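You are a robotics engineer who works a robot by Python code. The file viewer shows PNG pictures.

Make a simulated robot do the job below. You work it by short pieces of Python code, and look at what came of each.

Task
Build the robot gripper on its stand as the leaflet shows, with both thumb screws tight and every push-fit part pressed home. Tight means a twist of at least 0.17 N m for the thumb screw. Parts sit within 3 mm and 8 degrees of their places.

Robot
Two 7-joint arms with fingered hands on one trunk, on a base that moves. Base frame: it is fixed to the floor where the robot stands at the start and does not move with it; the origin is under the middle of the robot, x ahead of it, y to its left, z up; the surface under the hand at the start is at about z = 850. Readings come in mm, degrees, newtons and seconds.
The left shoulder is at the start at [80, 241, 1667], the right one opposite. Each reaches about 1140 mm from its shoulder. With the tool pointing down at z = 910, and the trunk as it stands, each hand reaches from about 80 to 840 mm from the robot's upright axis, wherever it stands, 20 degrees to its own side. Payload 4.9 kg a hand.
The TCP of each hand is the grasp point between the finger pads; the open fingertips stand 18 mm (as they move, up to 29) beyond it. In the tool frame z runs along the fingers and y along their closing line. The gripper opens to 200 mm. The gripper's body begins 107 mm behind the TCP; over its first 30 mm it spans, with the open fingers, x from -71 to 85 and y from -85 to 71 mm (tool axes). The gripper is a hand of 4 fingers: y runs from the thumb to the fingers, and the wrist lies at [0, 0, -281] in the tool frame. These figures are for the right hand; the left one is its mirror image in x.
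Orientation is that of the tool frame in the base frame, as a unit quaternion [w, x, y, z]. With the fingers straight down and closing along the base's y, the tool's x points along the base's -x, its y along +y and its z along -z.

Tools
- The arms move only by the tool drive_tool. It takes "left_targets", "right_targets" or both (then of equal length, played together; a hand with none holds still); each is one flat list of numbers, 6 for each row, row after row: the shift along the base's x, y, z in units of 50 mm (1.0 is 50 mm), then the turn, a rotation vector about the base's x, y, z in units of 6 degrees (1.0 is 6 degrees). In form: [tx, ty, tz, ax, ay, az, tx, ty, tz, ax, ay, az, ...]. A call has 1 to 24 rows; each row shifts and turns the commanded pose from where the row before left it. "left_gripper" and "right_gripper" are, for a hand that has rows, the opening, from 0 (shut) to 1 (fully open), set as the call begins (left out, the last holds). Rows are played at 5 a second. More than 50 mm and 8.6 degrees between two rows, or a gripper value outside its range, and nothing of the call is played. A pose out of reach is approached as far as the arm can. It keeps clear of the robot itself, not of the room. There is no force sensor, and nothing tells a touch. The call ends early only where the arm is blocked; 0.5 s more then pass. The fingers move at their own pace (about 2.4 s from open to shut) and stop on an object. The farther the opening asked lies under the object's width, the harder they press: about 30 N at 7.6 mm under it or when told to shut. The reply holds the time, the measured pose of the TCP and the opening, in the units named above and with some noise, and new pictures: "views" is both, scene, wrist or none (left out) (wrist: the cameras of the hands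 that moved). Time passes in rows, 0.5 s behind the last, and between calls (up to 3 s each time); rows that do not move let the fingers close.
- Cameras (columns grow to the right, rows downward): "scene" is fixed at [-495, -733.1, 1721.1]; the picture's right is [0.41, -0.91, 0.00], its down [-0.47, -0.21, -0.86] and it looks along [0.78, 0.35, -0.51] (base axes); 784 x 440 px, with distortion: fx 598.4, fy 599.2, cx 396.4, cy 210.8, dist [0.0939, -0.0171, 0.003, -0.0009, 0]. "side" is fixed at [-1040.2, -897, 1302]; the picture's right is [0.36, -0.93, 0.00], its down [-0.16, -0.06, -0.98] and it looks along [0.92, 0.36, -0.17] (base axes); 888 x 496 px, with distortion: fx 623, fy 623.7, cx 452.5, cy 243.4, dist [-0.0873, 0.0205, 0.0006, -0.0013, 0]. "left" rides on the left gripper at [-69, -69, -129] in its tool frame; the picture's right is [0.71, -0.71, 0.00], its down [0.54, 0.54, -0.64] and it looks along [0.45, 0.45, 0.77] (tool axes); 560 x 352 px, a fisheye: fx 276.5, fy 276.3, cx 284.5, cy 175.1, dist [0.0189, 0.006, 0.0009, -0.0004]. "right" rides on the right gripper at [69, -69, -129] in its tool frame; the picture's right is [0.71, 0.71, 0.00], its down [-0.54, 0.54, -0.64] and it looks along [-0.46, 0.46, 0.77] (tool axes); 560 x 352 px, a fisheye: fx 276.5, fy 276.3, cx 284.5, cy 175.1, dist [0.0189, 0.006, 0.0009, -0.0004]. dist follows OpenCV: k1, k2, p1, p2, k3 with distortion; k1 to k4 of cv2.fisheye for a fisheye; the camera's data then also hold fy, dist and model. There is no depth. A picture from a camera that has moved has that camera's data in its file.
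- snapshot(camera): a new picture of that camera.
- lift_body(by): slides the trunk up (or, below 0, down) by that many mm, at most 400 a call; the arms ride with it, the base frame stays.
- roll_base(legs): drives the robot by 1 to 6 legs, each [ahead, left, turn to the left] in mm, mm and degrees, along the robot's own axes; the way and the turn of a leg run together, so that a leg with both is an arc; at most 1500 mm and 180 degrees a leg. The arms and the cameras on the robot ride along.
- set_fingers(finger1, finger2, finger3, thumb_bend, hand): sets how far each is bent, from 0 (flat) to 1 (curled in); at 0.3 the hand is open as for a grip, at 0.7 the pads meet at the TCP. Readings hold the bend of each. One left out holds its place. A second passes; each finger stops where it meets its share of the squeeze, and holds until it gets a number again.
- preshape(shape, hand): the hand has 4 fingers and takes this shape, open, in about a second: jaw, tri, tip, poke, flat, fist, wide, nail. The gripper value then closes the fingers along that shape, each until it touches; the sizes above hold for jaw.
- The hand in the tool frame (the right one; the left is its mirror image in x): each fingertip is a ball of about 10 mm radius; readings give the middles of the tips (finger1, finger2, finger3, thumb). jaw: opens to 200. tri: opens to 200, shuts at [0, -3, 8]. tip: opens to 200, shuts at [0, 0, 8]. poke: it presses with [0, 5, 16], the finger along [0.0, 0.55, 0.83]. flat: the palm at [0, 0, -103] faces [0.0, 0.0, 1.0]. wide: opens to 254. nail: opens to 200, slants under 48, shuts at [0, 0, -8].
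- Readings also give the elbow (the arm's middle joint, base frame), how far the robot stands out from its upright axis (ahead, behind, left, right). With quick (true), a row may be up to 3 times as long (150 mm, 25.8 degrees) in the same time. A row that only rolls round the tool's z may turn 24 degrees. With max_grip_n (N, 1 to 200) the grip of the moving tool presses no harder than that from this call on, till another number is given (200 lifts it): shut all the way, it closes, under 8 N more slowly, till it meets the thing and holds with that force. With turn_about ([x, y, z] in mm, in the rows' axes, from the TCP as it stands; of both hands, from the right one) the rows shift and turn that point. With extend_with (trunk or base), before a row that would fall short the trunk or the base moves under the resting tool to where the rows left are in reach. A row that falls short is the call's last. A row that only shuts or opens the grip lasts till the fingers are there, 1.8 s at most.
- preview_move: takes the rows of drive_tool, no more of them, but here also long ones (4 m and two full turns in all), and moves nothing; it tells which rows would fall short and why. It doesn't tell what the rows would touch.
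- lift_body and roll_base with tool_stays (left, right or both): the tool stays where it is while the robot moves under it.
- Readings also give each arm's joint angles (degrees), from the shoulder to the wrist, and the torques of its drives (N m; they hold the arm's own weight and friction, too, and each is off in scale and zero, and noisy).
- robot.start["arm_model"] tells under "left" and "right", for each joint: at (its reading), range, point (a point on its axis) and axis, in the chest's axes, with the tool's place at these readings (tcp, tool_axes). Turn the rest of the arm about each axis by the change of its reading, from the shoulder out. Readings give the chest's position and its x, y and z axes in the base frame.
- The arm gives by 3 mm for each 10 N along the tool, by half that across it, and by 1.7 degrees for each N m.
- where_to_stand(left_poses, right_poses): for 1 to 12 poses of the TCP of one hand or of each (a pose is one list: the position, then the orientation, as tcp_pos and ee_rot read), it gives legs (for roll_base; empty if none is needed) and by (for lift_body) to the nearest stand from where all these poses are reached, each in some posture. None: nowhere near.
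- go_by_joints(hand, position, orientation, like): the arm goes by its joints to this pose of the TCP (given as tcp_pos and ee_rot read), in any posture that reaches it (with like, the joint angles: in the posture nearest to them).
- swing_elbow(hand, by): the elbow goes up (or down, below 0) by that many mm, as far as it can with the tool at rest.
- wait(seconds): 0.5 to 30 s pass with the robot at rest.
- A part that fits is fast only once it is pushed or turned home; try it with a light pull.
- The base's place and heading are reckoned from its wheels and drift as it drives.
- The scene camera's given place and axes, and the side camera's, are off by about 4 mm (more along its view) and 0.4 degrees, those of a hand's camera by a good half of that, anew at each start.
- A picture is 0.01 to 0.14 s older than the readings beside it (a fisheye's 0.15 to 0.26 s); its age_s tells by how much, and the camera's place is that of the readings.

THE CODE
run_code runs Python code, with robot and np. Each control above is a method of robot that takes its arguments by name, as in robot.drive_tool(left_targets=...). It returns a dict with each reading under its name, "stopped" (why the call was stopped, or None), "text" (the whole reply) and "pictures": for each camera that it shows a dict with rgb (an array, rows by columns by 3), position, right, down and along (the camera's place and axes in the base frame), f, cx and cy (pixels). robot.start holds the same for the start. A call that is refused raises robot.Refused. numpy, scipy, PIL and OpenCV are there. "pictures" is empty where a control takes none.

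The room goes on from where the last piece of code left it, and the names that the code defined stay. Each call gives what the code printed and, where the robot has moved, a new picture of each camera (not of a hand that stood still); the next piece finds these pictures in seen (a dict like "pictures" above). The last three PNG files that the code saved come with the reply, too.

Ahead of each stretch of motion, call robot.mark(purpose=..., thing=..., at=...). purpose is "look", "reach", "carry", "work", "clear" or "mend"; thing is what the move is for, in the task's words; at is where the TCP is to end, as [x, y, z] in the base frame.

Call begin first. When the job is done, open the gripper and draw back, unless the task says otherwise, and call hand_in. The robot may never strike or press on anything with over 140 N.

Request:
begin()

```text
The code runs in /workdir/runs/start0.
time_s: 0.0
left_tcp_pos: [587.8, -3.8, 1095.9]
left_ee_rot: [-0.001, 0.0, 1.0, 0.001]
left_finger_gap: 199.8
left_shape: jaw
left_bend: [0.3, 0.3, 0.3, 0.3]
left_fingertips: [[-109.5, 0.6, 8.3], [0.0, 110.6, 8.3], [109.5, 0.4, 7.4], [0.4, -109.5, 8.0]]
left_joint angles: [-27.0, 16.1, 1.6, 97.9, -0.5, -113.8, 115.2]
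left_joint torques: [1.86, 23.86, -2.98, 12.68, -0.13, -0.17, 0.05]
left_elbow: [227.7, 171.3, 1248.3]
right_tcp_pos: [280.9, -709.5, 1158.3]
right_ee_rot: [-0.002, 0.0, 1.0, 0.001]
right_finger_gap: 199.9
right_shape: jaw
right_bend: [0.3, 0.3, 0.3, 0.3]
right_fingertips: [[108.4, 0.5, 8.2], [0.1, 109.1, 8.9], [-109.3, -0.3, 8.5], [0.0, -110.3, 7.9]]
right_joint angles: [9.1, 67.2, 103.7, 111.6, 116.4, 86.6, -34.3]
right_joint torques: [0.39, 27.69, -7.76, 2.07, -0.28, -0.28, -0.28]
right_elbow: [477.5, -345.3, 1485.3]
trunk travel left (down, up): [-685.0, 155.0]
robot x, y, heading: [-0.1, -2.2, 0.2]
stands out: [708.0, 300.0, 343.0, 830.0]
chest position: [6.6, -2.9, 1666.5]
chest axes: [[1.0, 0.0, -0.0037], [0.0, 1.0, 0.0021], [0.0037, -0.0021, 1.0]]
at 0 s; pictures: scene, right, left, side
```

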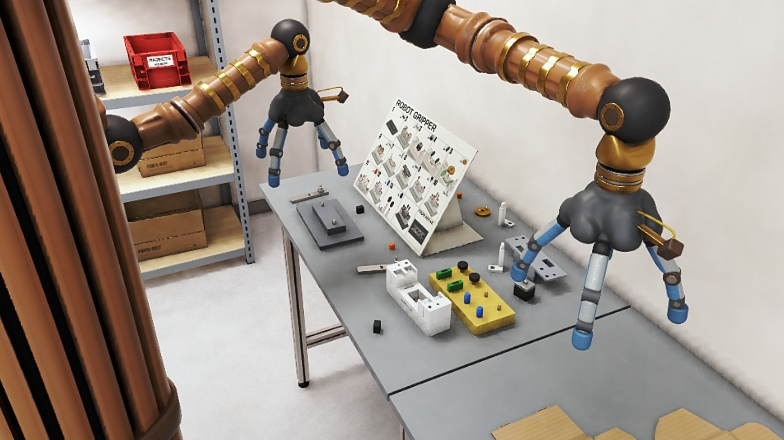

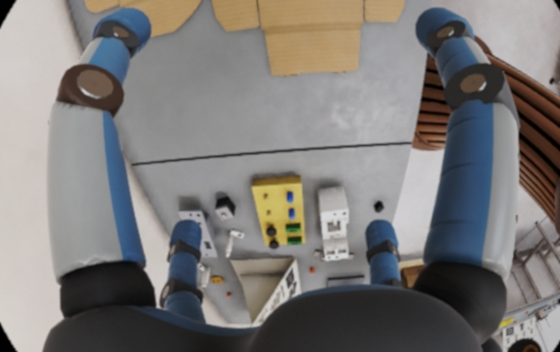

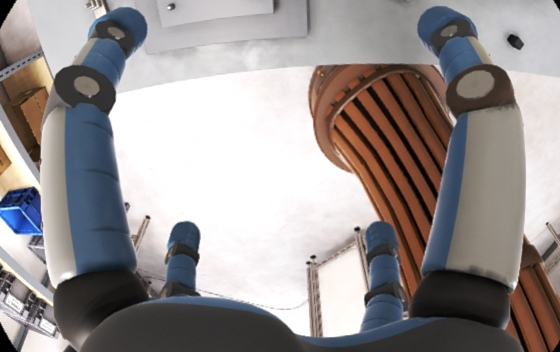

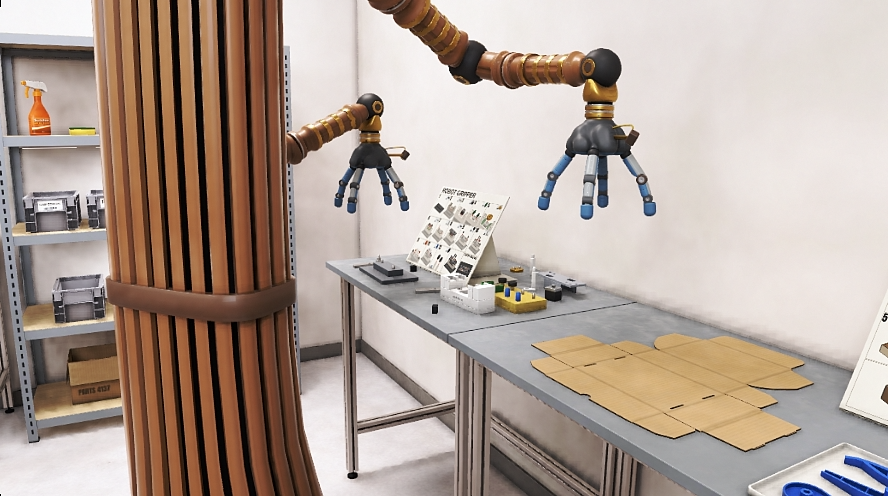

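```python
import cv2, json
from PIL import Image
print(robot.start.keys())
for k,v in robot.start['pictures'].items():
    print(k,{a:(b if a!='rgb' else b.shape) for a,b in v.items()})
print(robot.start['arm_model'])
def crop(p,x0,y0,x1,y1,s,name):
    im=p['rgb'] if isinstance(p,dict) else p
    c=cv2.resize(im[y0:y1,x0:x1],None,fx=s,fy=s,interpolation=cv2.INTER_CUBIC)
    Image.fromarray(c).save(name)
S0=robot.start['pictures']
crop(S0['scene'],340,85,500,265,6,'a.png')
crop(S0['scene'],270,170,590,350,4,'b.png')
crop(S0['side'],330,180,620,330,4,'c.png')
```

```text
dict_keys(['stopped', 'text', 'time_s', 'left_tcp_pos', 'left_ee_rot', 'left_finger_gap', 'left_shape', 'left_bend', 'left_fingertips', 'left_joint angles', 'left_joint torques', 'left_elbow', 'right_tcp_pos', 'right_ee_rot', 'right_finger_gap', 'right_shape', 'right_bend', 'right_fingertips', 'right_joint angles', 'right_joint torques', 'right_elbow', 'trunk travel left (down, up)', 'robot x, y, heading', 'stands out', 'chest position', 'chest axes', 'pictures', 'arm_model'])
scene {'position': array([-495. , -733.1, 1721.1]), 'right': array([ 0.4095, -0.9123,  0.    ]), 'down': array([-0.4674, -0.2098, -0.8588]), 'along': array([ 0.7835,  0.3517, -0.5123]), 'f': 598.4, 'cx': 396.4, 'cy': 210.8, 'fy': 599.2, 'dist': array([ 0.0939, -0.0171,  0.003 , -0.0009,  0.    ]), 'model': 'radial', 'age_s': 0.122, 'rgb': (440, 784, 3)}
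right {'position': array([ 212.7, -779.6, 1285.5]), 'right': array([-0.7073,  0.7069,  0.0013]), 'down': array([0.5419, 0.541 , 0.6431]), 'along': array([ 0.4539,  0.4556, -0.7658]), 'f': 276.5, 'cx': 284.5, 'cy': 175.1, 'fy': 276.3, 'dist': array([ 0.0189,  0.006 ,  0.0009, -0.0004]), 'model': 'fisheye', 'age_s': 0.182, 'rgb': (352, 560, 3)}
left {'position': array([ 656.7,  -72.1, 1225.8]), 'right': array([-7.072e-01, -7.070e-01, -5.000e-04]), 'down': array([-0.5415,  0.5412,  0.6434]), 'along': array([-0.4546,  0.4553, -0.7655]), 'f': 276.5, 'cx': 284.5, 'cy': 175.1, 'fy': 276.3, 'dist': array([ 0.0189,  0.006 ,  0.0009, -0.0004]), 'model': 'fisheye', 'age_s': 0.16, 'rgb': (352, 560, 3)}
side {'position': array([-1040.2,  -897. ,  1302. ]), 'right': array([ 0.3621, -0.9321,  0.    ]), 'down': array([-0.1612, -0.0626, -0.9849]), 'along': array([ 0.9181,  0.3567, -0.1729]), 'f': 623.0, 'cx': 452.5, 'cy': 243.4, 'fy': 623.7, 'dist': array([-0.0873,  0.0205,  0.0006, -0.0013,  0.    ]), 'model': 'radial', 'age_s': 0.106, 'rgb': (496, 888, 3)}
{'left': {'at': [-26.98, 16.14, 1.61, 97.88, -0.5, -113.85, 115.24], 'range': [[-107.0, 107.0], [-66.0, 124.0], [-147.0, 147.0], [2.0, 147.0], [-164.0, 164.0], [-115.0, 115.0], [-172.0, 172.0]], 'point': [[73.4, 244.6, 110.2], [73.8, 244.4, -0.1], [107.5, 227.2, -128.8], [222.1, 170.1, -417.4], [346.3, 111.2, -400.9], [577.8, 2.1, -285.6], [578.2, 1.8, -355.6]], 'axis': [[-0.0037, 0.0021, 1.0], [-0.4537, -0.8911, 0.0001], [-0.2513, 0.1281, 0.9594], [-0.4296, -0.903, 0.0081], [-0.8247, 0.3887, -0.4108], [-0.4264, -0.9045, 0.0002], [-0.0064, 0.0032, 1.0]], 'slides': [False, False, False, False, False, False, False], 'tcp': [579.6, 1.2, -566.3], 'tool_axes': [[-1.0, 0.0, -0.0064], [0.0, 1.0, -0.0032], [0.0064, -0.0032, -1.0]]}, 'right':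 {'at': [9.12, 67.18, 103.7, 111.55, 116.38, 86.56, -34.27], 'range': [[-107.0, 107.0], [-66.0, 124.0], [-147.0, 147.0], [2.0, 147.0], [-164.0, 164.0], [-115.0, 115.0], [-172.0, 172.0]], 'point': [[73.4, -237.3, 111.2], [73.8, -237.5, 0.9], [196.1, -257.2, -50.6], [471.3, -342.3, -179.8], [428.5, -471.3, -206.0], [270.9, -703.0, -223.1], [271.3, -703.2, -293.1]], 'axis': [[0.0037, -0.0021, -1.0], [-0.1585, -0.9874, 0.0014], [0.9115, -0.1469, -0.3841], [-0.3311, 0.2917, -0.8974], [-0.5616, -0.8251, -0.061], [0.8264, -0.563, 0.0072], [0.0064, -0.0033, -1.0]], 'slides': [False, False, False, False, False, False, False], 'tcp': [272.7, -703.9, -503.8], 'tool_axes': [[-1.0, 0.0, -0.0064], [0.0, 1.0, -0.0033], [0.0064, -0.0033, -1.0]]}}
at 0 s; pictures: a.png, b.png, c.png
```

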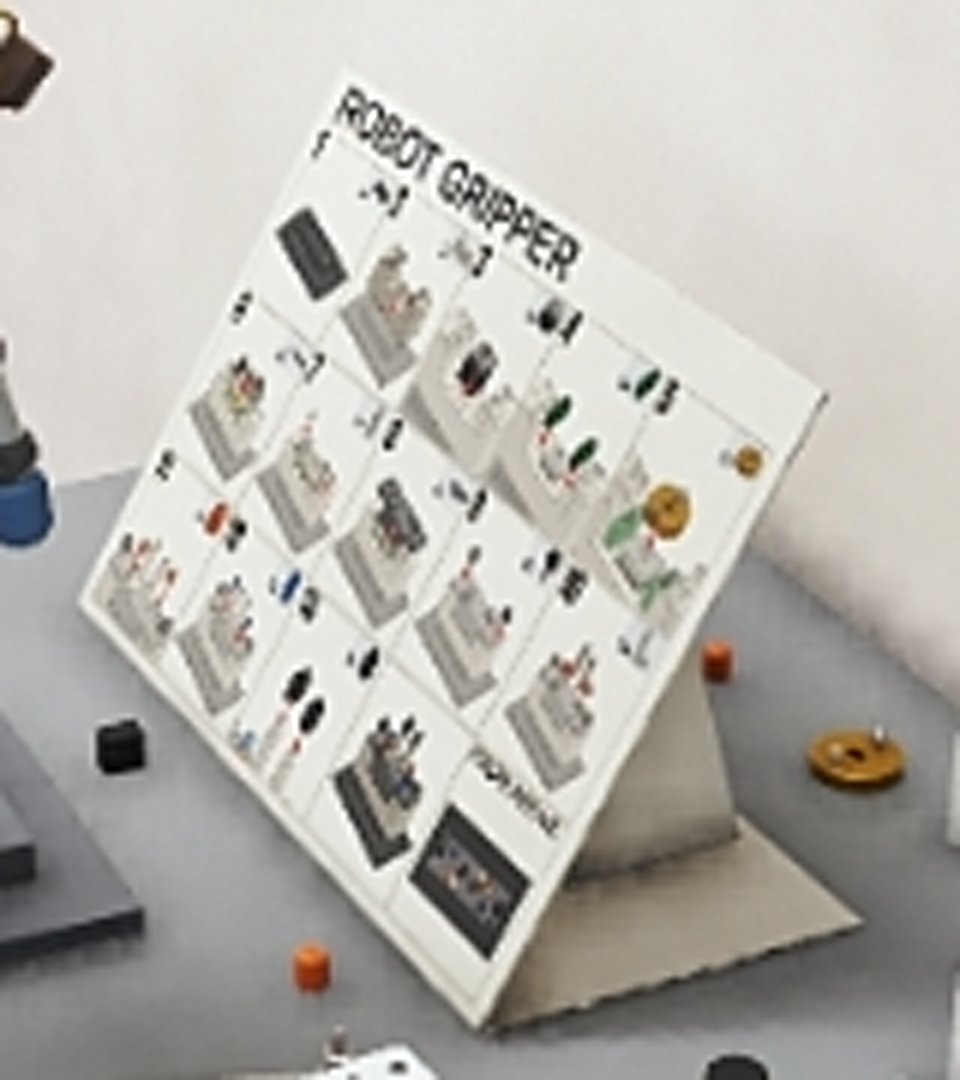

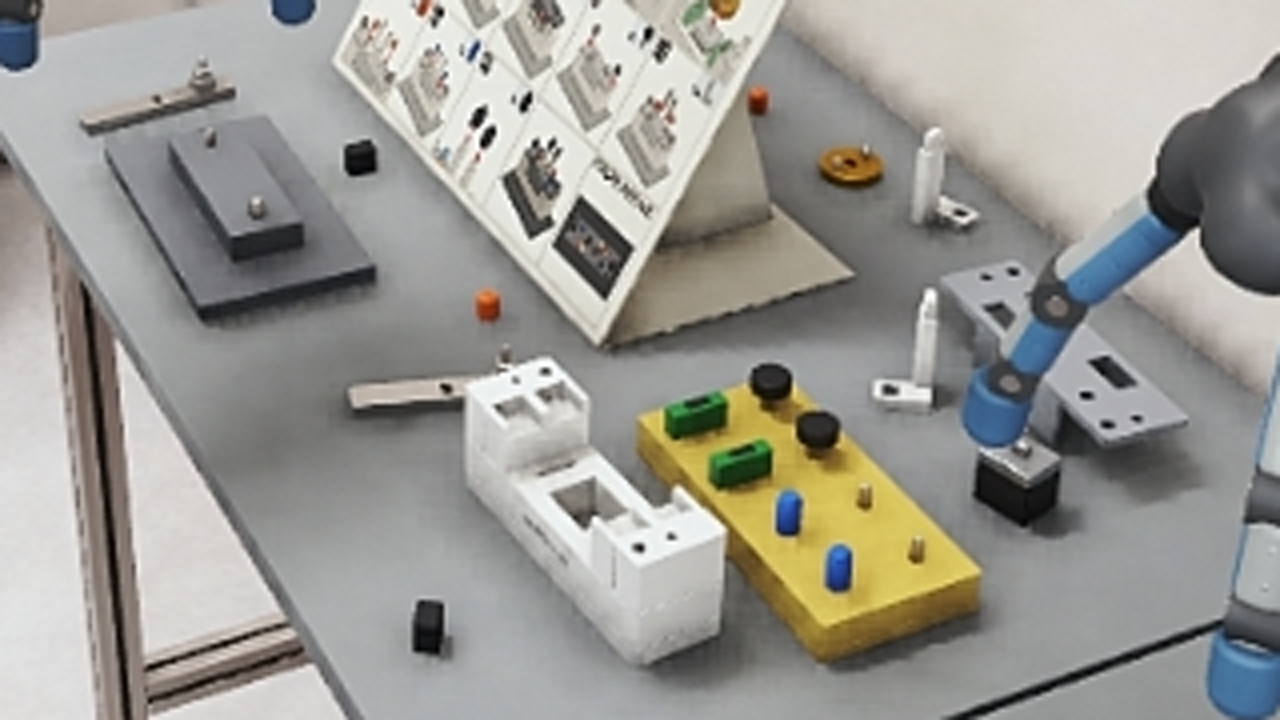

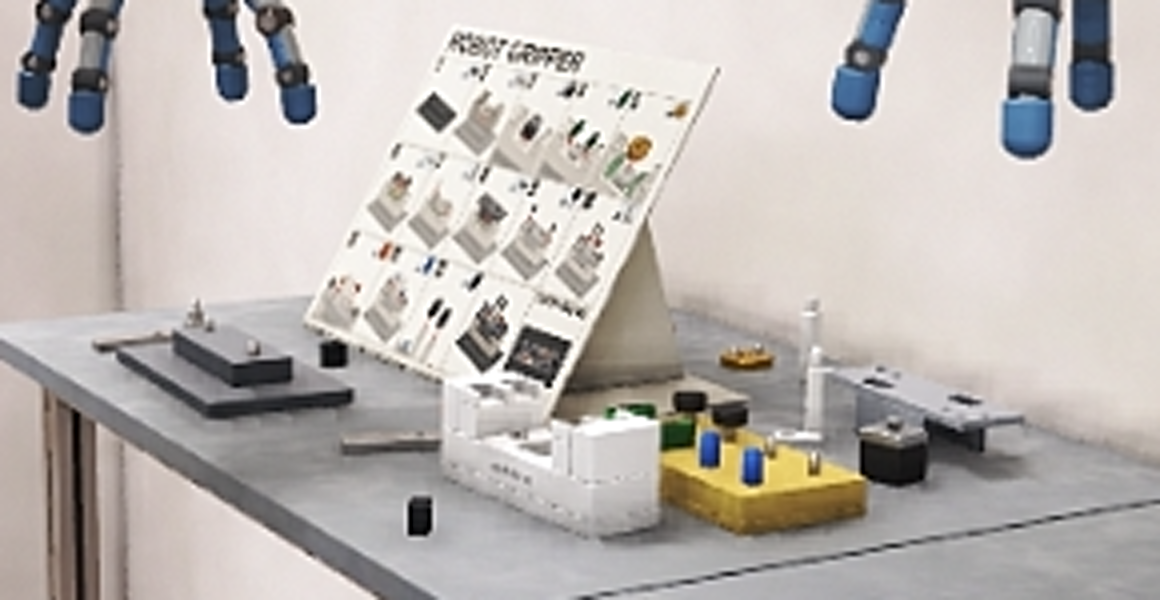

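```python
from scipy.spatial.transform import Rotation as Rot
np.set_printoptions(precision=1,suppress=True,linewidth=160)
def camR(p): return np.array([p['right'],p['down'],p['along']]).T
def Kmat(p): return np.array([[p['f'],0,p['cx']],[0,p['fy'],p['cy']],[0,0,1.]])
def ray(p,u,v):
    pt=np.array([[[u,v]]],float)
    if p['model']=='fisheye':
        x=(u-p['cx'])/p['f'];y=(v-p['cy'])/p['fy'];td=np.hypot(x,y);t=td;k=p['dist']
        for _ in range(10): t=td/(1+k[0]*t**2+k[1]*t**4+k[2]*t**6+k[3]*t**8)
        d=np.array([x/max(td,1e-9)*np.sin(t),y/max(td,1e-9)*np.sin(t),np.cos(t)])
    else:
        n=cv2.undistortPoints(pt,Kmat(p),np.array(p['dist']))[0,0]; d=np.array([n[0],n[1],1])
    d=camR(p)@d
    return d/np.linalg.norm(d)
def proj(p,X):
    X=np.asarray(X,float); c=(X-p['position'])@camR(p); k=p['dist']
    if p['model']=='fisheye':
        r=np.hypot(c[...,0],c[...,1]); t=np.arctan2(r,c[...,2]); td=t*(1+k[0]*t**2+k[1]*t**4+k[2]*t**6+k[3]*t**8)
        x=c[...,0]/np.maximum(r,1e-9)*td;y=c[...,1]/np.maximum(r,1e-9)*td
    else:
        a=c[...,0]/c[...,2];b=c[...,1]/c[...,2];r2=a*a+b*b;s=1+k[0]*r2+k[1]*r2**2+k[4]*r2**3
        x=a*s+2*k[2]*a*b+k[3]*(r2+2*a*a);y=b*s+k[2]*(r2+2*b*b)+2*k[3]*a*b
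    return np.stack([x*p['f']+p['cx'],y*p['fy']+p['cy']],-1)
def onz(p,u,v,z):
    d=ray(p,u,v);return p['position']+d*(z-p['position'][2])/d[2]
def tri(obs):
    A=np.zeros((3,3));b=np.zeros(3)
    for p,u,v in obs:
        d=ray(p,u,v);M=np.eye(3)-np.outer(d,d);A+=M;b+=M@p['position']
    X=np.linalg.solve(A,b)
    return X,[float(np.round(np.linalg.norm(proj(p,X)-[u,v]),2)) for p,u,v in obs]
def avg(cam,n=8):
    ps=[robot.snapshot(camera=cam)['pictures'][cam] for _ in range(n)]
    p=dict(ps[-1]);p['rgb']=np.mean([q['rgb'].astype(float) for q in ps],0).round().astype(np.uint8)
    for k in ['position','right','down','along']: p[k]=np.mean([q[k] for q in ps],0)
    return p
r=robot.snapshot(camera='scene');print(r['text'])
sc0=avg('scene');sd0=avg('side')
b=lambda x,y:(270+(x+.5)/4-.5,170+(y+.5)/4-.5)
c=lambda x,y:(330+(x+.5)/4-.5,180+(y+.5)/4-.5)
a=lambda x,y:(340+(x+.5)/6-.5,85+(y+.5)/6-.5)
for n,s1,s2 in [('leaf TL',a(345,68),c(456,25)),('leaf TR',a(828,395),c(719,67)),('leaf BL',a(78,603),c(303,323)),('leaf BR',a(482,1030),c(548,425)),
 ('blk1',b(429,626),c(420,515)),('blk2',b(360,157),c(333,353)),('disc',b(851,165),c(747,357)),('blue',b(839,547),c(752,449)),('stand corner',b(203,307),c(208,402)),('fing top',b(930,290),c(816,347)),('fing2 top',b(934,128),c(812,299))]:
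    print(n,*tri([(sc0,*s1),(sd0,*s2)]))
for n,s1,z in [('stand c1',b(104,143),858),('stand c2',b(265,116),858),('stand c3',b(374,264),858),('stand c4',b(203,307),858),('orange1',b(487,305),856),('orange2',b(758,101),856),('bar1a',b(85,125),855),('bar1b',b(232,88),855),('bar2',b(350,397),855),('body corner',b(640,665),850),('tray c',b(822,660),850),('servo',b(1025,522),850),('edge',b(350,715),850),('edge',b(0,130),850),('back',b(1270,400),850),('back',b(790,30),850)]:
    print(n,onz(sc0,*s1,z))
crop(sc0,340,85,500,265,6,'a.png')
crop(sc0,270,170,590,350,4,'b.png')
crop(S0['right'],150,150,420,330,4,'c.png')
```

```text
taken
leaf TL [1011.6  -62.5 1121. ] [1.12, 0.94]
leaf TR [ 760.2 -380.4 1117.9] [0.17, 0.17]
leaf BL [897.2  34.7 865.6] [0.45, 0.41]
leaf BR [ 644.6 -286.5  860.2] [0.27, 0.26]
blk1 [ 363.3 -303.1  867.8] [0.04, 0.07]
blk2 [774.1 -51.9 870.2] [0.29, 0.27]
disc [ 917.1 -363.3  862.2] [0.15, 0.17]
blue [ 472.4 -489.7  901.9] [0.13, 0.07]
stand corner [562.3 -49.3 875.3] [0.21, 0.15]
fing top [ 695.8 -475.5  923.4] [0.13, 0.15]
fing2 top [ 891.1 -424.1  920. ] [0.04, 0.08]
stand c1 [735.1 134.  858. ]
stand c2 [816.   48.5 858. ]
stand c3 [ 673.1 -112.8  858. ]
stand c4 [584.  -35.9 858. ]
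orange1 [ 662.6 -199.3  856. ]
orange2 [ 987.6 -270.5  856. ]
bar1a [755.8 163.4 855. ]
bar1b [847.4  94.2 855. ]
bar2 [ 540.1 -164.   855. ]
body corner [ 399.7 -407.9  850. ]
tray c [ 442.8 -493.5  850. ]
servo [ 598.4 -563.4  850. ]
edge [ 305.1 -286.1  850. ]
edge [731.9 220.5 850. ]
back [ 774.  -669.6  850. ]
back [1115.9 -253.   850. ]
at 0 s; pictures: a.png, b.png, c.png
```

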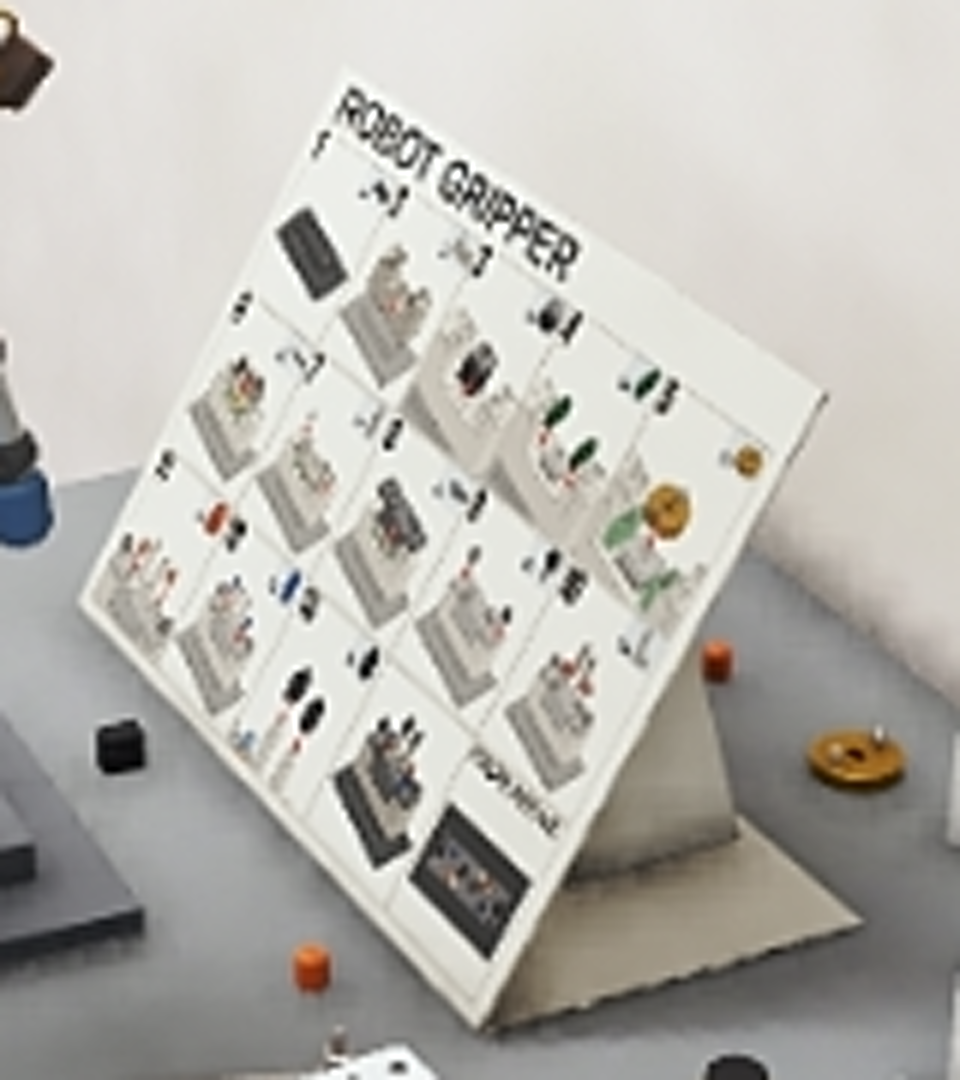

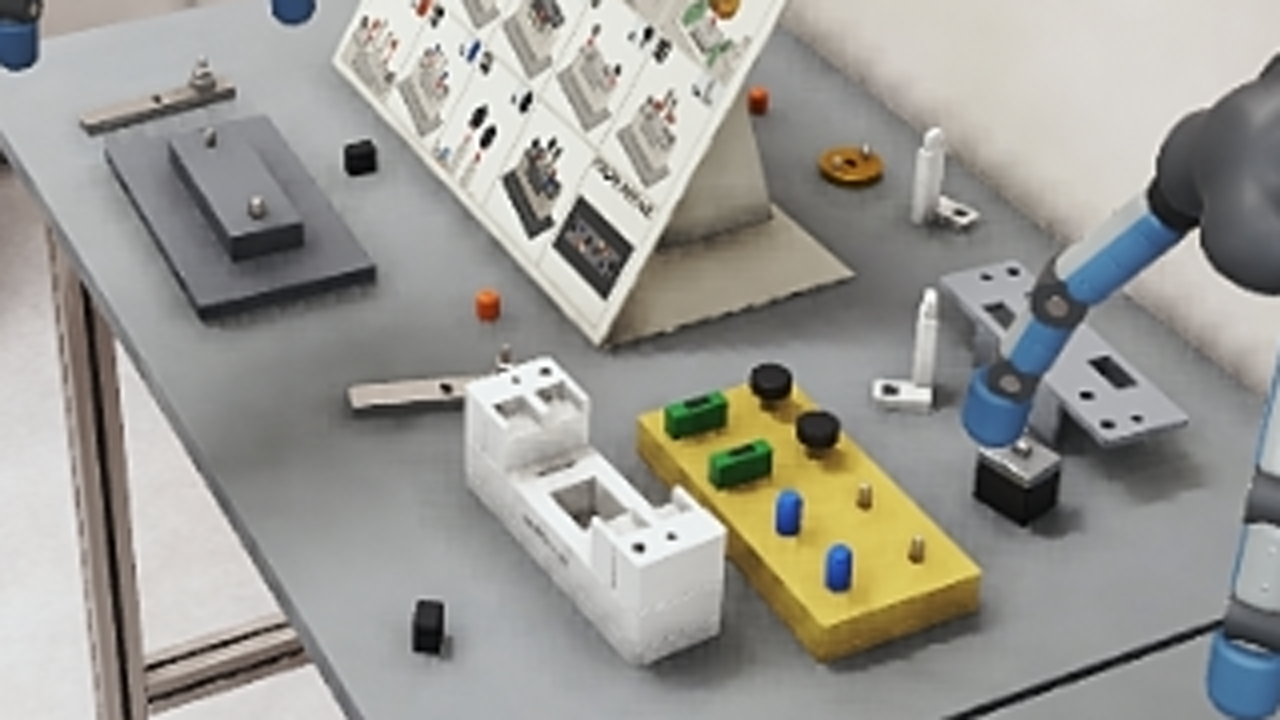

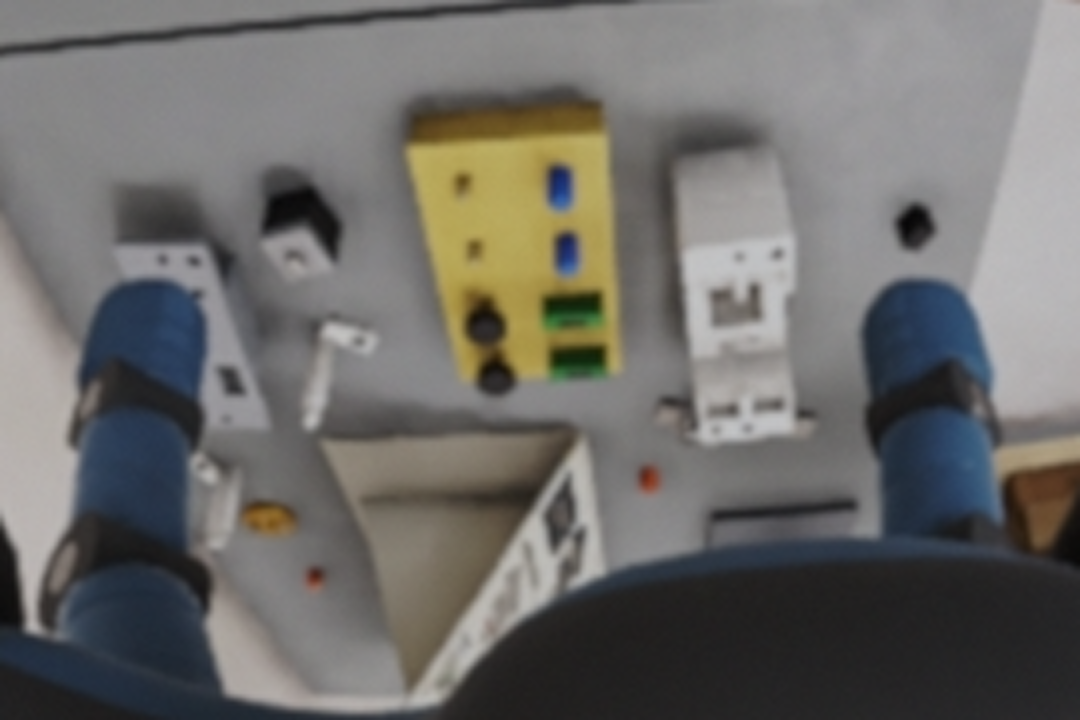

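```python
import time
TH=np.radians(-40.0)
RW=Rot.from_euler('z',TH).as_matrix()   # work frame axes in base frame
W=lambda P:np.asarray(P,float)@RW       # base->work
B=lambda P:np.asarray(P,float)@RW.T     # work->base
def ortho(p,z,x0,x1,y0,y1,s,name=None,grid=0):
    # top view, work frame: up=+X, left=+Y
    xs=np.arange(x1,x0,-1/s);ys=np.arange(y1,y0,-1/s)
    Y,X=np.meshgrid(ys,xs);P=B(np.stack([X,Y,np.full_like(X,z)],-1))
    uv=proj(p,P).astype(np.float32)
    im=cv2.remap(p['rgb'],uv[...,0],uv[...,1],cv2.INTER_CUBIC)
    if grid:
        for gx in np.arange(np.ceil(x0/grid)*grid,x1,grid):
            r_=int(round((x1-gx)*s));im[r_,::4]=(255,0,0);cv2.putText(im,'%g'%gx,(2,r_-2),0,0.4,(255,0,0),1)
        for gy in np.arange(np.ceil(y0/grid)*grid,y1,grid):
            c_=int(round((y1-gy)*s))
            if c_<im.shape[1]: im[::4,c_]=(255,0,0);cv2.putText(im,'%g'%gy,(c_+2,12),0,0.4,(255,0,0),1)
    if name: Image.fromarray(im).save(name)
    return im
ortho(sc0,856,350,1100,-300,800,1.2,'a.png',100)
for n,s1,s2 in [('leg foot',(303,385),(352,474)),('corner FL',(260,186),(326,263)),('seam F',(389,397),(449,335)),('seam B',(629,307),(636,303))]:
    X,e=tri([(sc0,*s1),(sd0,*s2)]);print(n,W(X),e)
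for n,P in [('TL',[1011.6,-62.5,1121]),('TR',[760.2,-380.4,1117.9]),('BL',[897.2,34.7,865.6]),('BR',[644.6,-286.5,860.2])]: print(n,W(P))
crop(sd0,60,200,620,496,2,'b.png')
print(W([-0.1,-2.2,0]))
```

```text
leg foot [465.5 666.8  63.7] [0.23, 0.2]
corner FL [417.9 733.1 857.2] [0.48, 0.42]
seam F [ 421.  -170.1  855.6] [0.3, 0.28]
seam B [1012.5 -159.9  848.1] [0.51, 0.34]
TL [ 815.1  602.4 1121. ]
TR [ 826.9  197.2 1117.9]
BL [665.  603.3 865.6]
BR [678.  194.9 860.2]
[ 1.3 -1.7  0. ]
at 0 s; pictures: a.png, b.png
```

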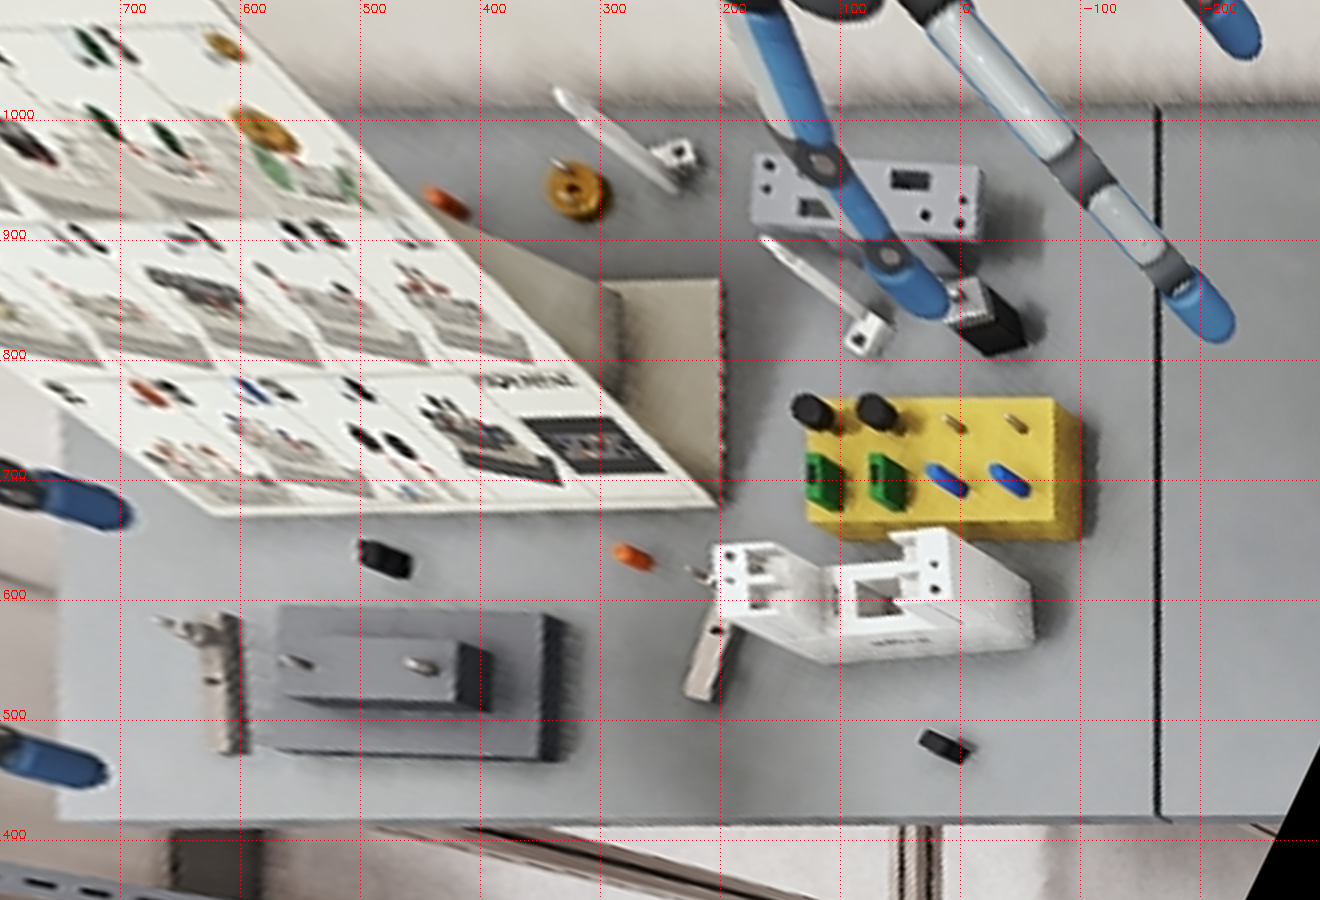

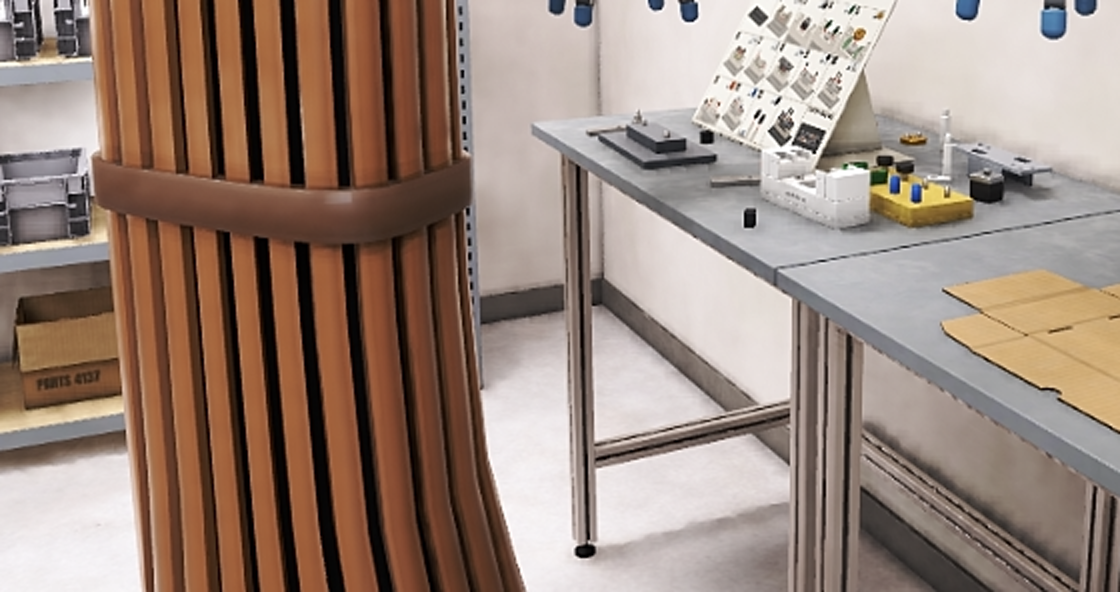

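```python
from scipy.spatial.transform import Slerp
for uv in [(400,385),(440,420),(362,356)]: print('wall foot',W(onz(sd0,*uv,0)))
ST={'r':robot.start}
def q2R(q): return Rot.from_quat([q[1],q[2],q[3],q[0]]).as_matrix()
def R2q(R): q=Rot.from_matrix(R).as_quat();return [float(q[3]),float(q[0]),float(q[1]),float(q[2])]
def pose(h,r=None):
    r=r or ST['r'];return W(r[h+'_tcp_pos']),RW.T@q2R(r[h+'_ee_rot'])
CMD={h:pose(h) for h in ['left','right']}
def sync(h=None):
    for k in ([h] if h else ['left','right']): CMD[k]=pose(k)
def show(r=None,hands=('left','right')):
    r=r or ST['r']
    print('t',r['time_s'],'stopped',r['stopped'])
    for h in hands:
        p,R=pose(h,r);cp,cR=CMD[h]
        print(h,'pos',p,'err',p-cp,'roterr',np.degrees(Rot.from_matrix(R@cR.T).as_rotvec()),'yaw %.1f'%np.degrees(np.arctan2(R[1,1],R[0,1])),'gap',r[h+'_finger_gap'],'q',np.array(r[h+'_joint angles']),'elb',W(r[h+'_elbow']))
def path(h,wps,v=45.,w=7.5,rnd=0.,ease=True,start=None,n=None):
    p0,R0=start or CMD[h];P=[np.array(p0,float)];Rs=[R0]
    for wp in wps:
        P.append(np.array(wp[0],float) if wp[0] is not None else P[-1]);Rs.append(wp[1] if len(wp)>1 and wp[1] is not None else Rs[-1])
    s=[0.]
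    for i in range(1,len(P)):
        s.append(s[-1]+max(np.linalg.norm(P[i]-P[i-1])/v,np.degrees(Rot.from_matrix(Rs[i]@Rs[i-1].T).magnitude())/w,1e-6))
    s=np.array(s);P=np.array(P);sl=Slerp(s,Rot.from_matrix(np.array(Rs)))
    L=s[-1]
    if ease and L>2.0:
        N=n or int(np.ceil(L+1.6));st=np.ones(N);st[0]=.45;st[-1]=.25;st[-2]=.7
    else:
        N=n or max(1,int(np.ceil(L-1e-6)));st=np.ones(N)
    ss=np.minimum(np.cumsum(st)/st.sum()*L,L)
    f=lambda x:np.array([np.interp(x,s,P[:,k]) for k in range(3)])
    out=[]
    for x in ss:
        d=min(rnd,x,L-x)
        out.append((np.mean([f(x+t*d) for t in np.linspace(-1,1,9)],0),sl(x).as_matrix()))
    return out
def rows(h,ps,start=None):
    p,R=start or CMD[h];o=[]
    for p1,R1 in ps:
        o+=list(B(p1-p)/50)+list(RW@np.degrees(Rot.from_matrix(R1@R.T).as_rotvec())/6);p,R=p1,R1
    return [float(x) for x in o]
def play(h,ps,grip=None,**kw):
    for i in range(0,len(ps),24):
        ch=ps[i:i+24];a={h+'_targets':rows(h,ch)}
        if grip is not None and i==0:a[h+'_gripper']=float(grip)
        r=robot.drive_tool(**a,**kw);ST['r']=r;CMD[h]=ch[-1]
        if r['stopped']:
            print('STOPPED',r['stopped']);sync(h);raise RuntimeError(r['text'])
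    return r
def go(h,wps,grip=None,v=45.,w=7.5,rnd=0.,ease=True,**kw): return play(h,path(h,wps,v,w,rnd,ease),grip,**kw)
def prev(h,wps,**k):
    ps=path(h,wps,**k)
    if len(ps)>24: ps=path(h,wps,n=24,**k)
    r=robot.preview_move(**{h+'_targets':rows(h,ps)});print(r['text']);return r
def mark(purpose,thing,at): robot.mark(purpose=purpose,thing=thing,at=[float(x) for x in B(at)])
def camT(h):
    p=S0[h];t,R=np.array(robot.start[h+'_tcp_pos']),q2R(robot.start[h+'_ee_rot'])
    return R.T@(p['position']-t),R.T@camR(p)
print(camT('left'),camT('right'))
def look_pose(h,cam,along,down):
    al=np.array(along,float);al/=np.linalg.norm(al);dn=np.array(down,float);dn-=al*(dn@al);dn/=np.linalg.norm(dn)
    Rc=np.array([np.cross(dn,al),dn,al]).T;t,Rt=camT(h);R=Rot.from_matrix(Rc@Rt.T).as_matrix()
    return np.array(cam)-R@t,R
pA,RA=look_pose('left',[529,400,1118],[.866,.0,-.5],[.5,0,.866]);print(pA,RA)
# same pose relative to the robot before it drives
p_pre=W([430,100,1110]);R_pre=RW.T@RA
prev('left',[(p_pre,R_pre)])
```

```text
wall foot [1027.4 1492.3    0. ]
wall foot [1021.8 1026.4   -0. ]
wall foot [1006.7 2001.4    0. ]
(array([ -68.6,  -68. , -130.2]), array([[ 0.7,  0.5,  0.5],
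       [-0.7,  0.5,  0.5],
       [ 0. , -0.6,  0.8]])) (array([  68.7,  -69.8, -127.1]), array([[ 0.7, -0.5, -0.5],
       [ 0.7,  0.5,  0.5],
       [ 0. , -0.6,  0.8]]))
[ 664.5  400.5 1029. ] [[ 0.7  0.7  0.3]
 [ 0.7 -0.7  0. ]
 [ 0.2  0.2 -0.9]]
every row is in reach
left fingertips at the last pose, as now bent (base frame): [[358.0, 23.0, 1077.0], [504.0, 23.0, 1130.0], [504.0, 178.0, 1130.0], [358.0, 179.0, 1077.0]]
at 0 s; pictures: scene, side
```

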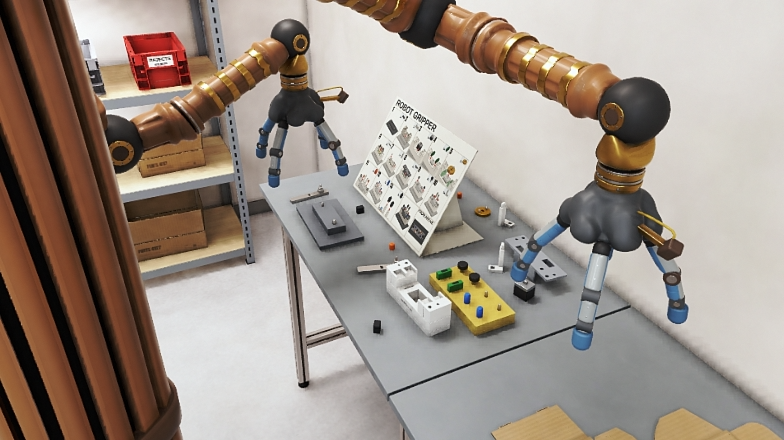

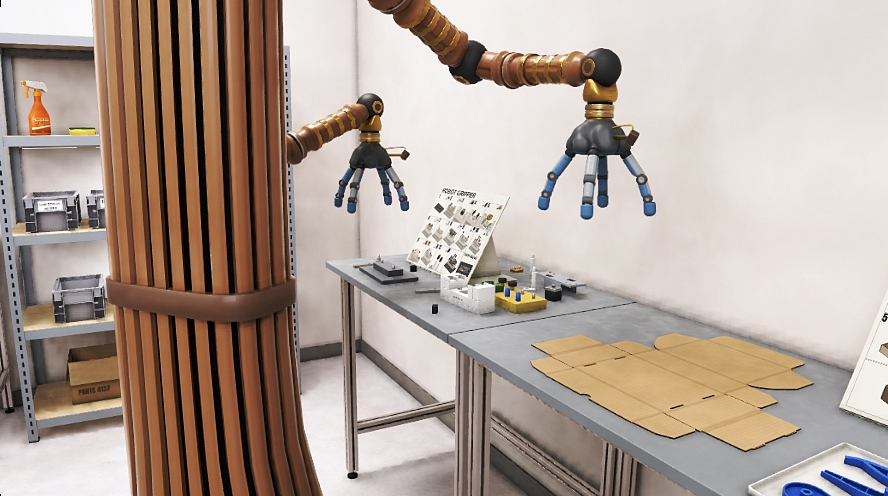

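```python
mark('look','leaflet',pA)
go('left',[(p_pre,R_pre)]);show()
r=robot.roll_base(legs=[[229,244,-40]]);ST['r']=r;sync();show();print(r['text'])
```

```text
t 5.0 stopped None
left pos [ 263.4  352.6 1109.8] err [-1.7 -0.4 -0.2] roterr [ 0.  -0.1 -0. ] yaw -6.8 gap 199.8 q [-26.  -18.8  -2.5 135.  -10.3 -98.  -19.9] elb [-195.   209.6 1230.2]
right pos [ 671.3 -362.8 1158.1] err [ 0.   0.1 -0.2] roterr [ 0.1  0.1 -0. ] yaw 130.0 gap 199.9 q [  9.1  67.2 103.7 111.2 116.2  86.4 -33.9] elb [ 587.7   42.4 1485.3]
t 7.9 stopped None
left pos [ 565.4  398.3 1111.2] err [0. 0. 0.] roterr [0. 0. 0.] yaw -47.3 gap 199.8 q [-25.9 -18.8  -2.5 135.  -10.3 -98.  -19.9] elb [ 123.2  584.3 1229.6]
right pos [ 413.4 -412.7 1157.3] err [0. 0. 0.] roterr [0. 0. 0.] yaw 89.7 gap 199.9 q [  9.1  67.2 103.7 111.2 116.2  86.4 -33.9] elb [ 608.2  -50.6 1485.7]
time_s: 7.9
left_tcp_pos: [689.1, -58.3, 1111.2]
left_ee_rot: [0.118, 0.984, 0.039, 0.129]
left_finger_gap: 199.8
left_shape: jaw
left_bend: [0.3, 0.3, 0.3, 0.3]
left_fingertips: [[-109.5, 0.6, 8.3], [0.0, 110.6, 8.3], [109.5, 0.4, 7.4], [0.4, -109.5, 8.0]]
left_joint angles: [-25.9, -18.8, -2.5, 135.0, -10.3, -98.0, -19.9]
left_joint torques: [0.82, 5.34, -2.98, 13.59, -0.68, 0.24, 0.1]
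left_elbow: [470.0, 368.4, 1229.6]
right_tcp_pos: [51.4, -581.9, 1157.3]
right_ee_rot: [-0.002, 0.345, 0.939, 0.0]
right_finger_gap: 199.9
right_shape: jaw
right_bend: [0.3, 0.3, 0.3, 0.3]
right_fingertips: [[108.4, 0.5, 8.2], [0.1, 109.1, 8.9], [-109.3, -0.3, 8.5], [0.0, -110.3, 7.9]]
right_joint angles: [9.1, 67.2, 103.7, 111.2, 116.2, 86.4, -33.9]
right_joint torques: [1.07, 26.95, -7.85, 2.06, -0.29, -0.16, -0.26]
right_elbow: [433.4, -429.7, 1485.7]
trunk travel left (down, up): [-685.0, 155.0]
robot x, y, heading: [295.7, 140.4, -40.3]
stands out: [572.0, 300.0, 365.0, 829.0]
chest position: [299.0, 134.8, 1665.6]
chest axes: [[0.7611, -0.6486, -0.0031], [0.6486, 0.7611, 0.0011], [0.0017, -0.0028, 1.0]]
at 8 s; pictures: scene, right, left, side
```

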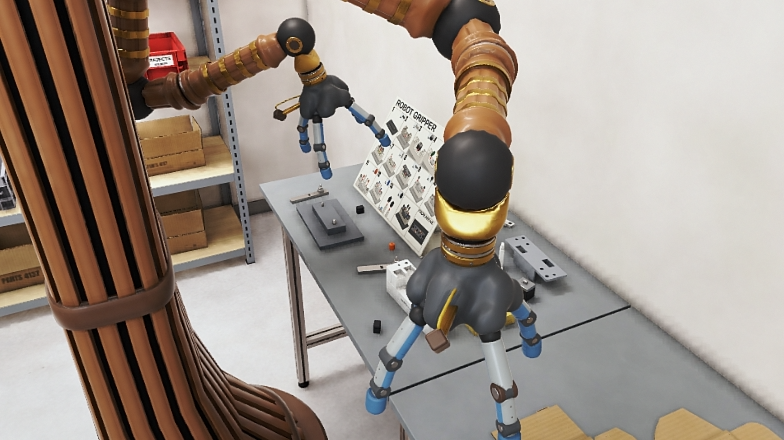

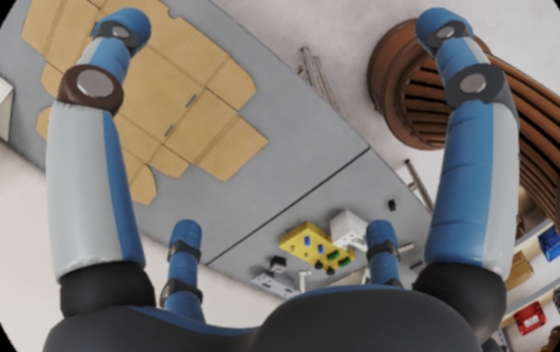

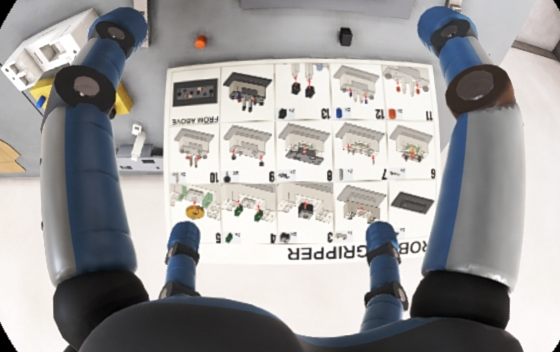

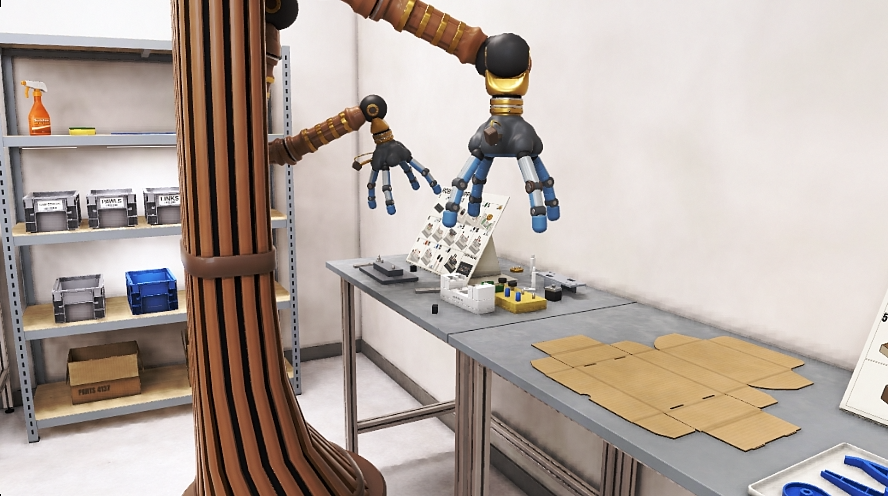

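```python
L1=avg('left',6)
crop(L1,150,50,450,280,4,'a.png')
for n,uv,s1 in [('BR',(167,68),a(482,1030)),('BL',(431,64),a(78,603)),('TR',(163,263),a(828,395))]:
    X,e=tri([(sc0,*s1),(L1,*uv)]);print(n,W(X),e)
for n,uv,s1 in [('blk2',(345.5,37),b(360,157)),('or1',(200.5,42),b(487,305))]:
    X,e=tri([(sc0,*s1),(L1,*uv)]);print(n,W(X),e)
```

```text
BR [685.  207.7 851. ] [0.47, 0.68]
BL [676.9 637.  847. ] [0.15, 0.22]
TR [ 831.9  204.5 1119.1] [2.08, 3.06]
blk2 [636.2 482.5 855.4] [0.39, 0.72]
or1 [639.  276.2 854.9] [0.88, 1.48]
at 8 s; pictures: a.png
```

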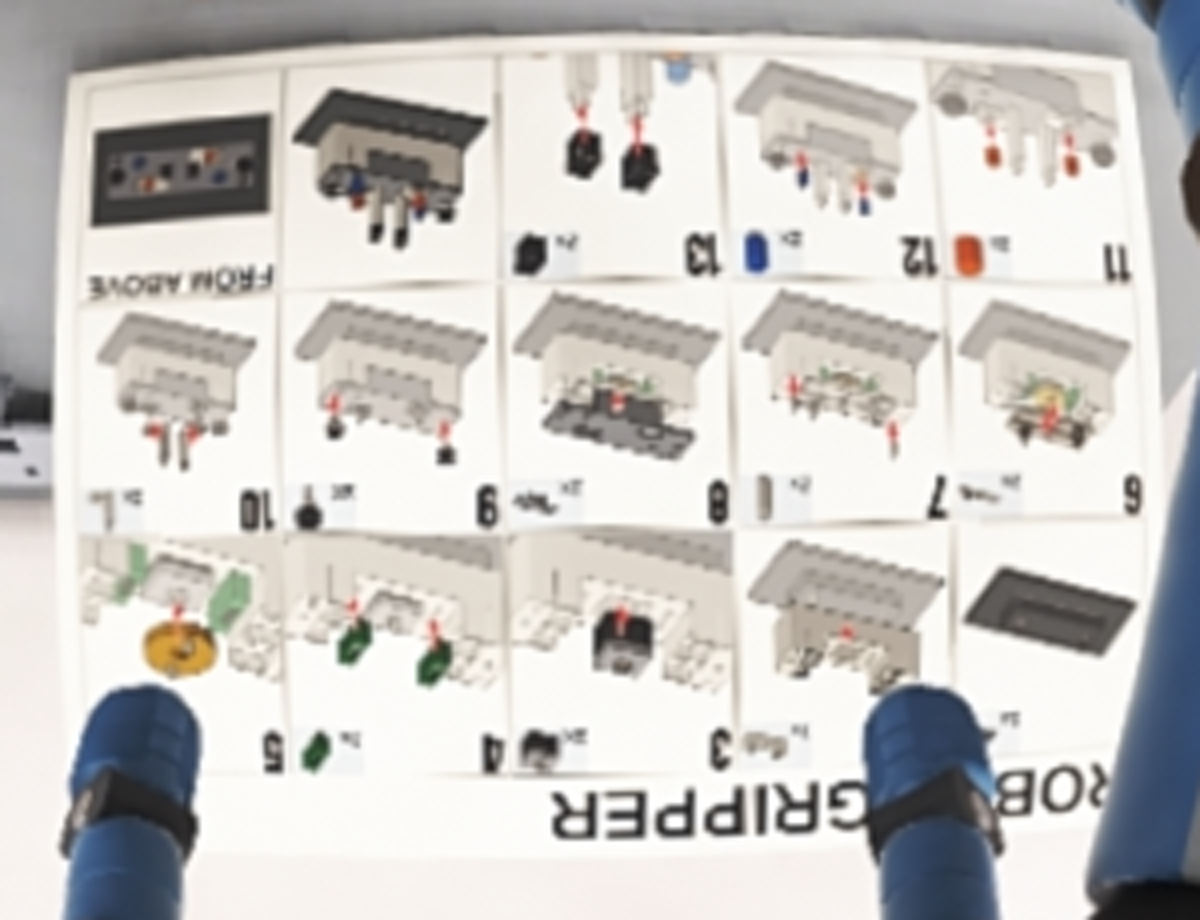

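```python
pA,RA=look_pose('left',[540,410,1122],[.866,.02,-.5],[.5,0,.866])
mark('look','leaflet',pA)
go('left',[(pA,RA)]);show(hands=['left'])
L2=avg('left',8)
LO=np.array([685.,207.7,851]);LU=np.array([676.9-685,637-207.7,0]);LU/=np.linalg.norm(LU)
LV=np.array([831.9-685,3,1119.1-851]);LV-=LU*(LV@LU);LV/=np.linalg.norm(LV)
def leaf(p,u0,u1,v0,v1,s,name):
    us=np.arange(u1,u0,-1/s);vs=np.arange(v1,v0,-1/s);U,V=np.meshgrid(us,vs)
    uv=proj(p,B(LO+U[...,None]*LU+V[...,None]*LV)).astype(np.float32)
    im=cv2.remap(p['rgb'],uv[...,0],uv[...,1],cv2.INTER_LANCZOS4)
    if name: Image.fromarray(im).save(name)
    return im
leaf(L2,-10,440,-10,300,3.2,'a.png');
```

```text
t 9.2 stopped None
left pos [ 675.9  411.8 1032.3] err [ 0.4 -1.9 -0.7] roterr [-0.1 -0.1 -0.1] yaw -46.0 gap 199.8 q [-22.4  -8.9   2.6 115.5  -7.2 -87.7 -24.8] elb [ 193.2  552.6 1219. ]
at 9 s; pictures: scene, left, side, a.png
```

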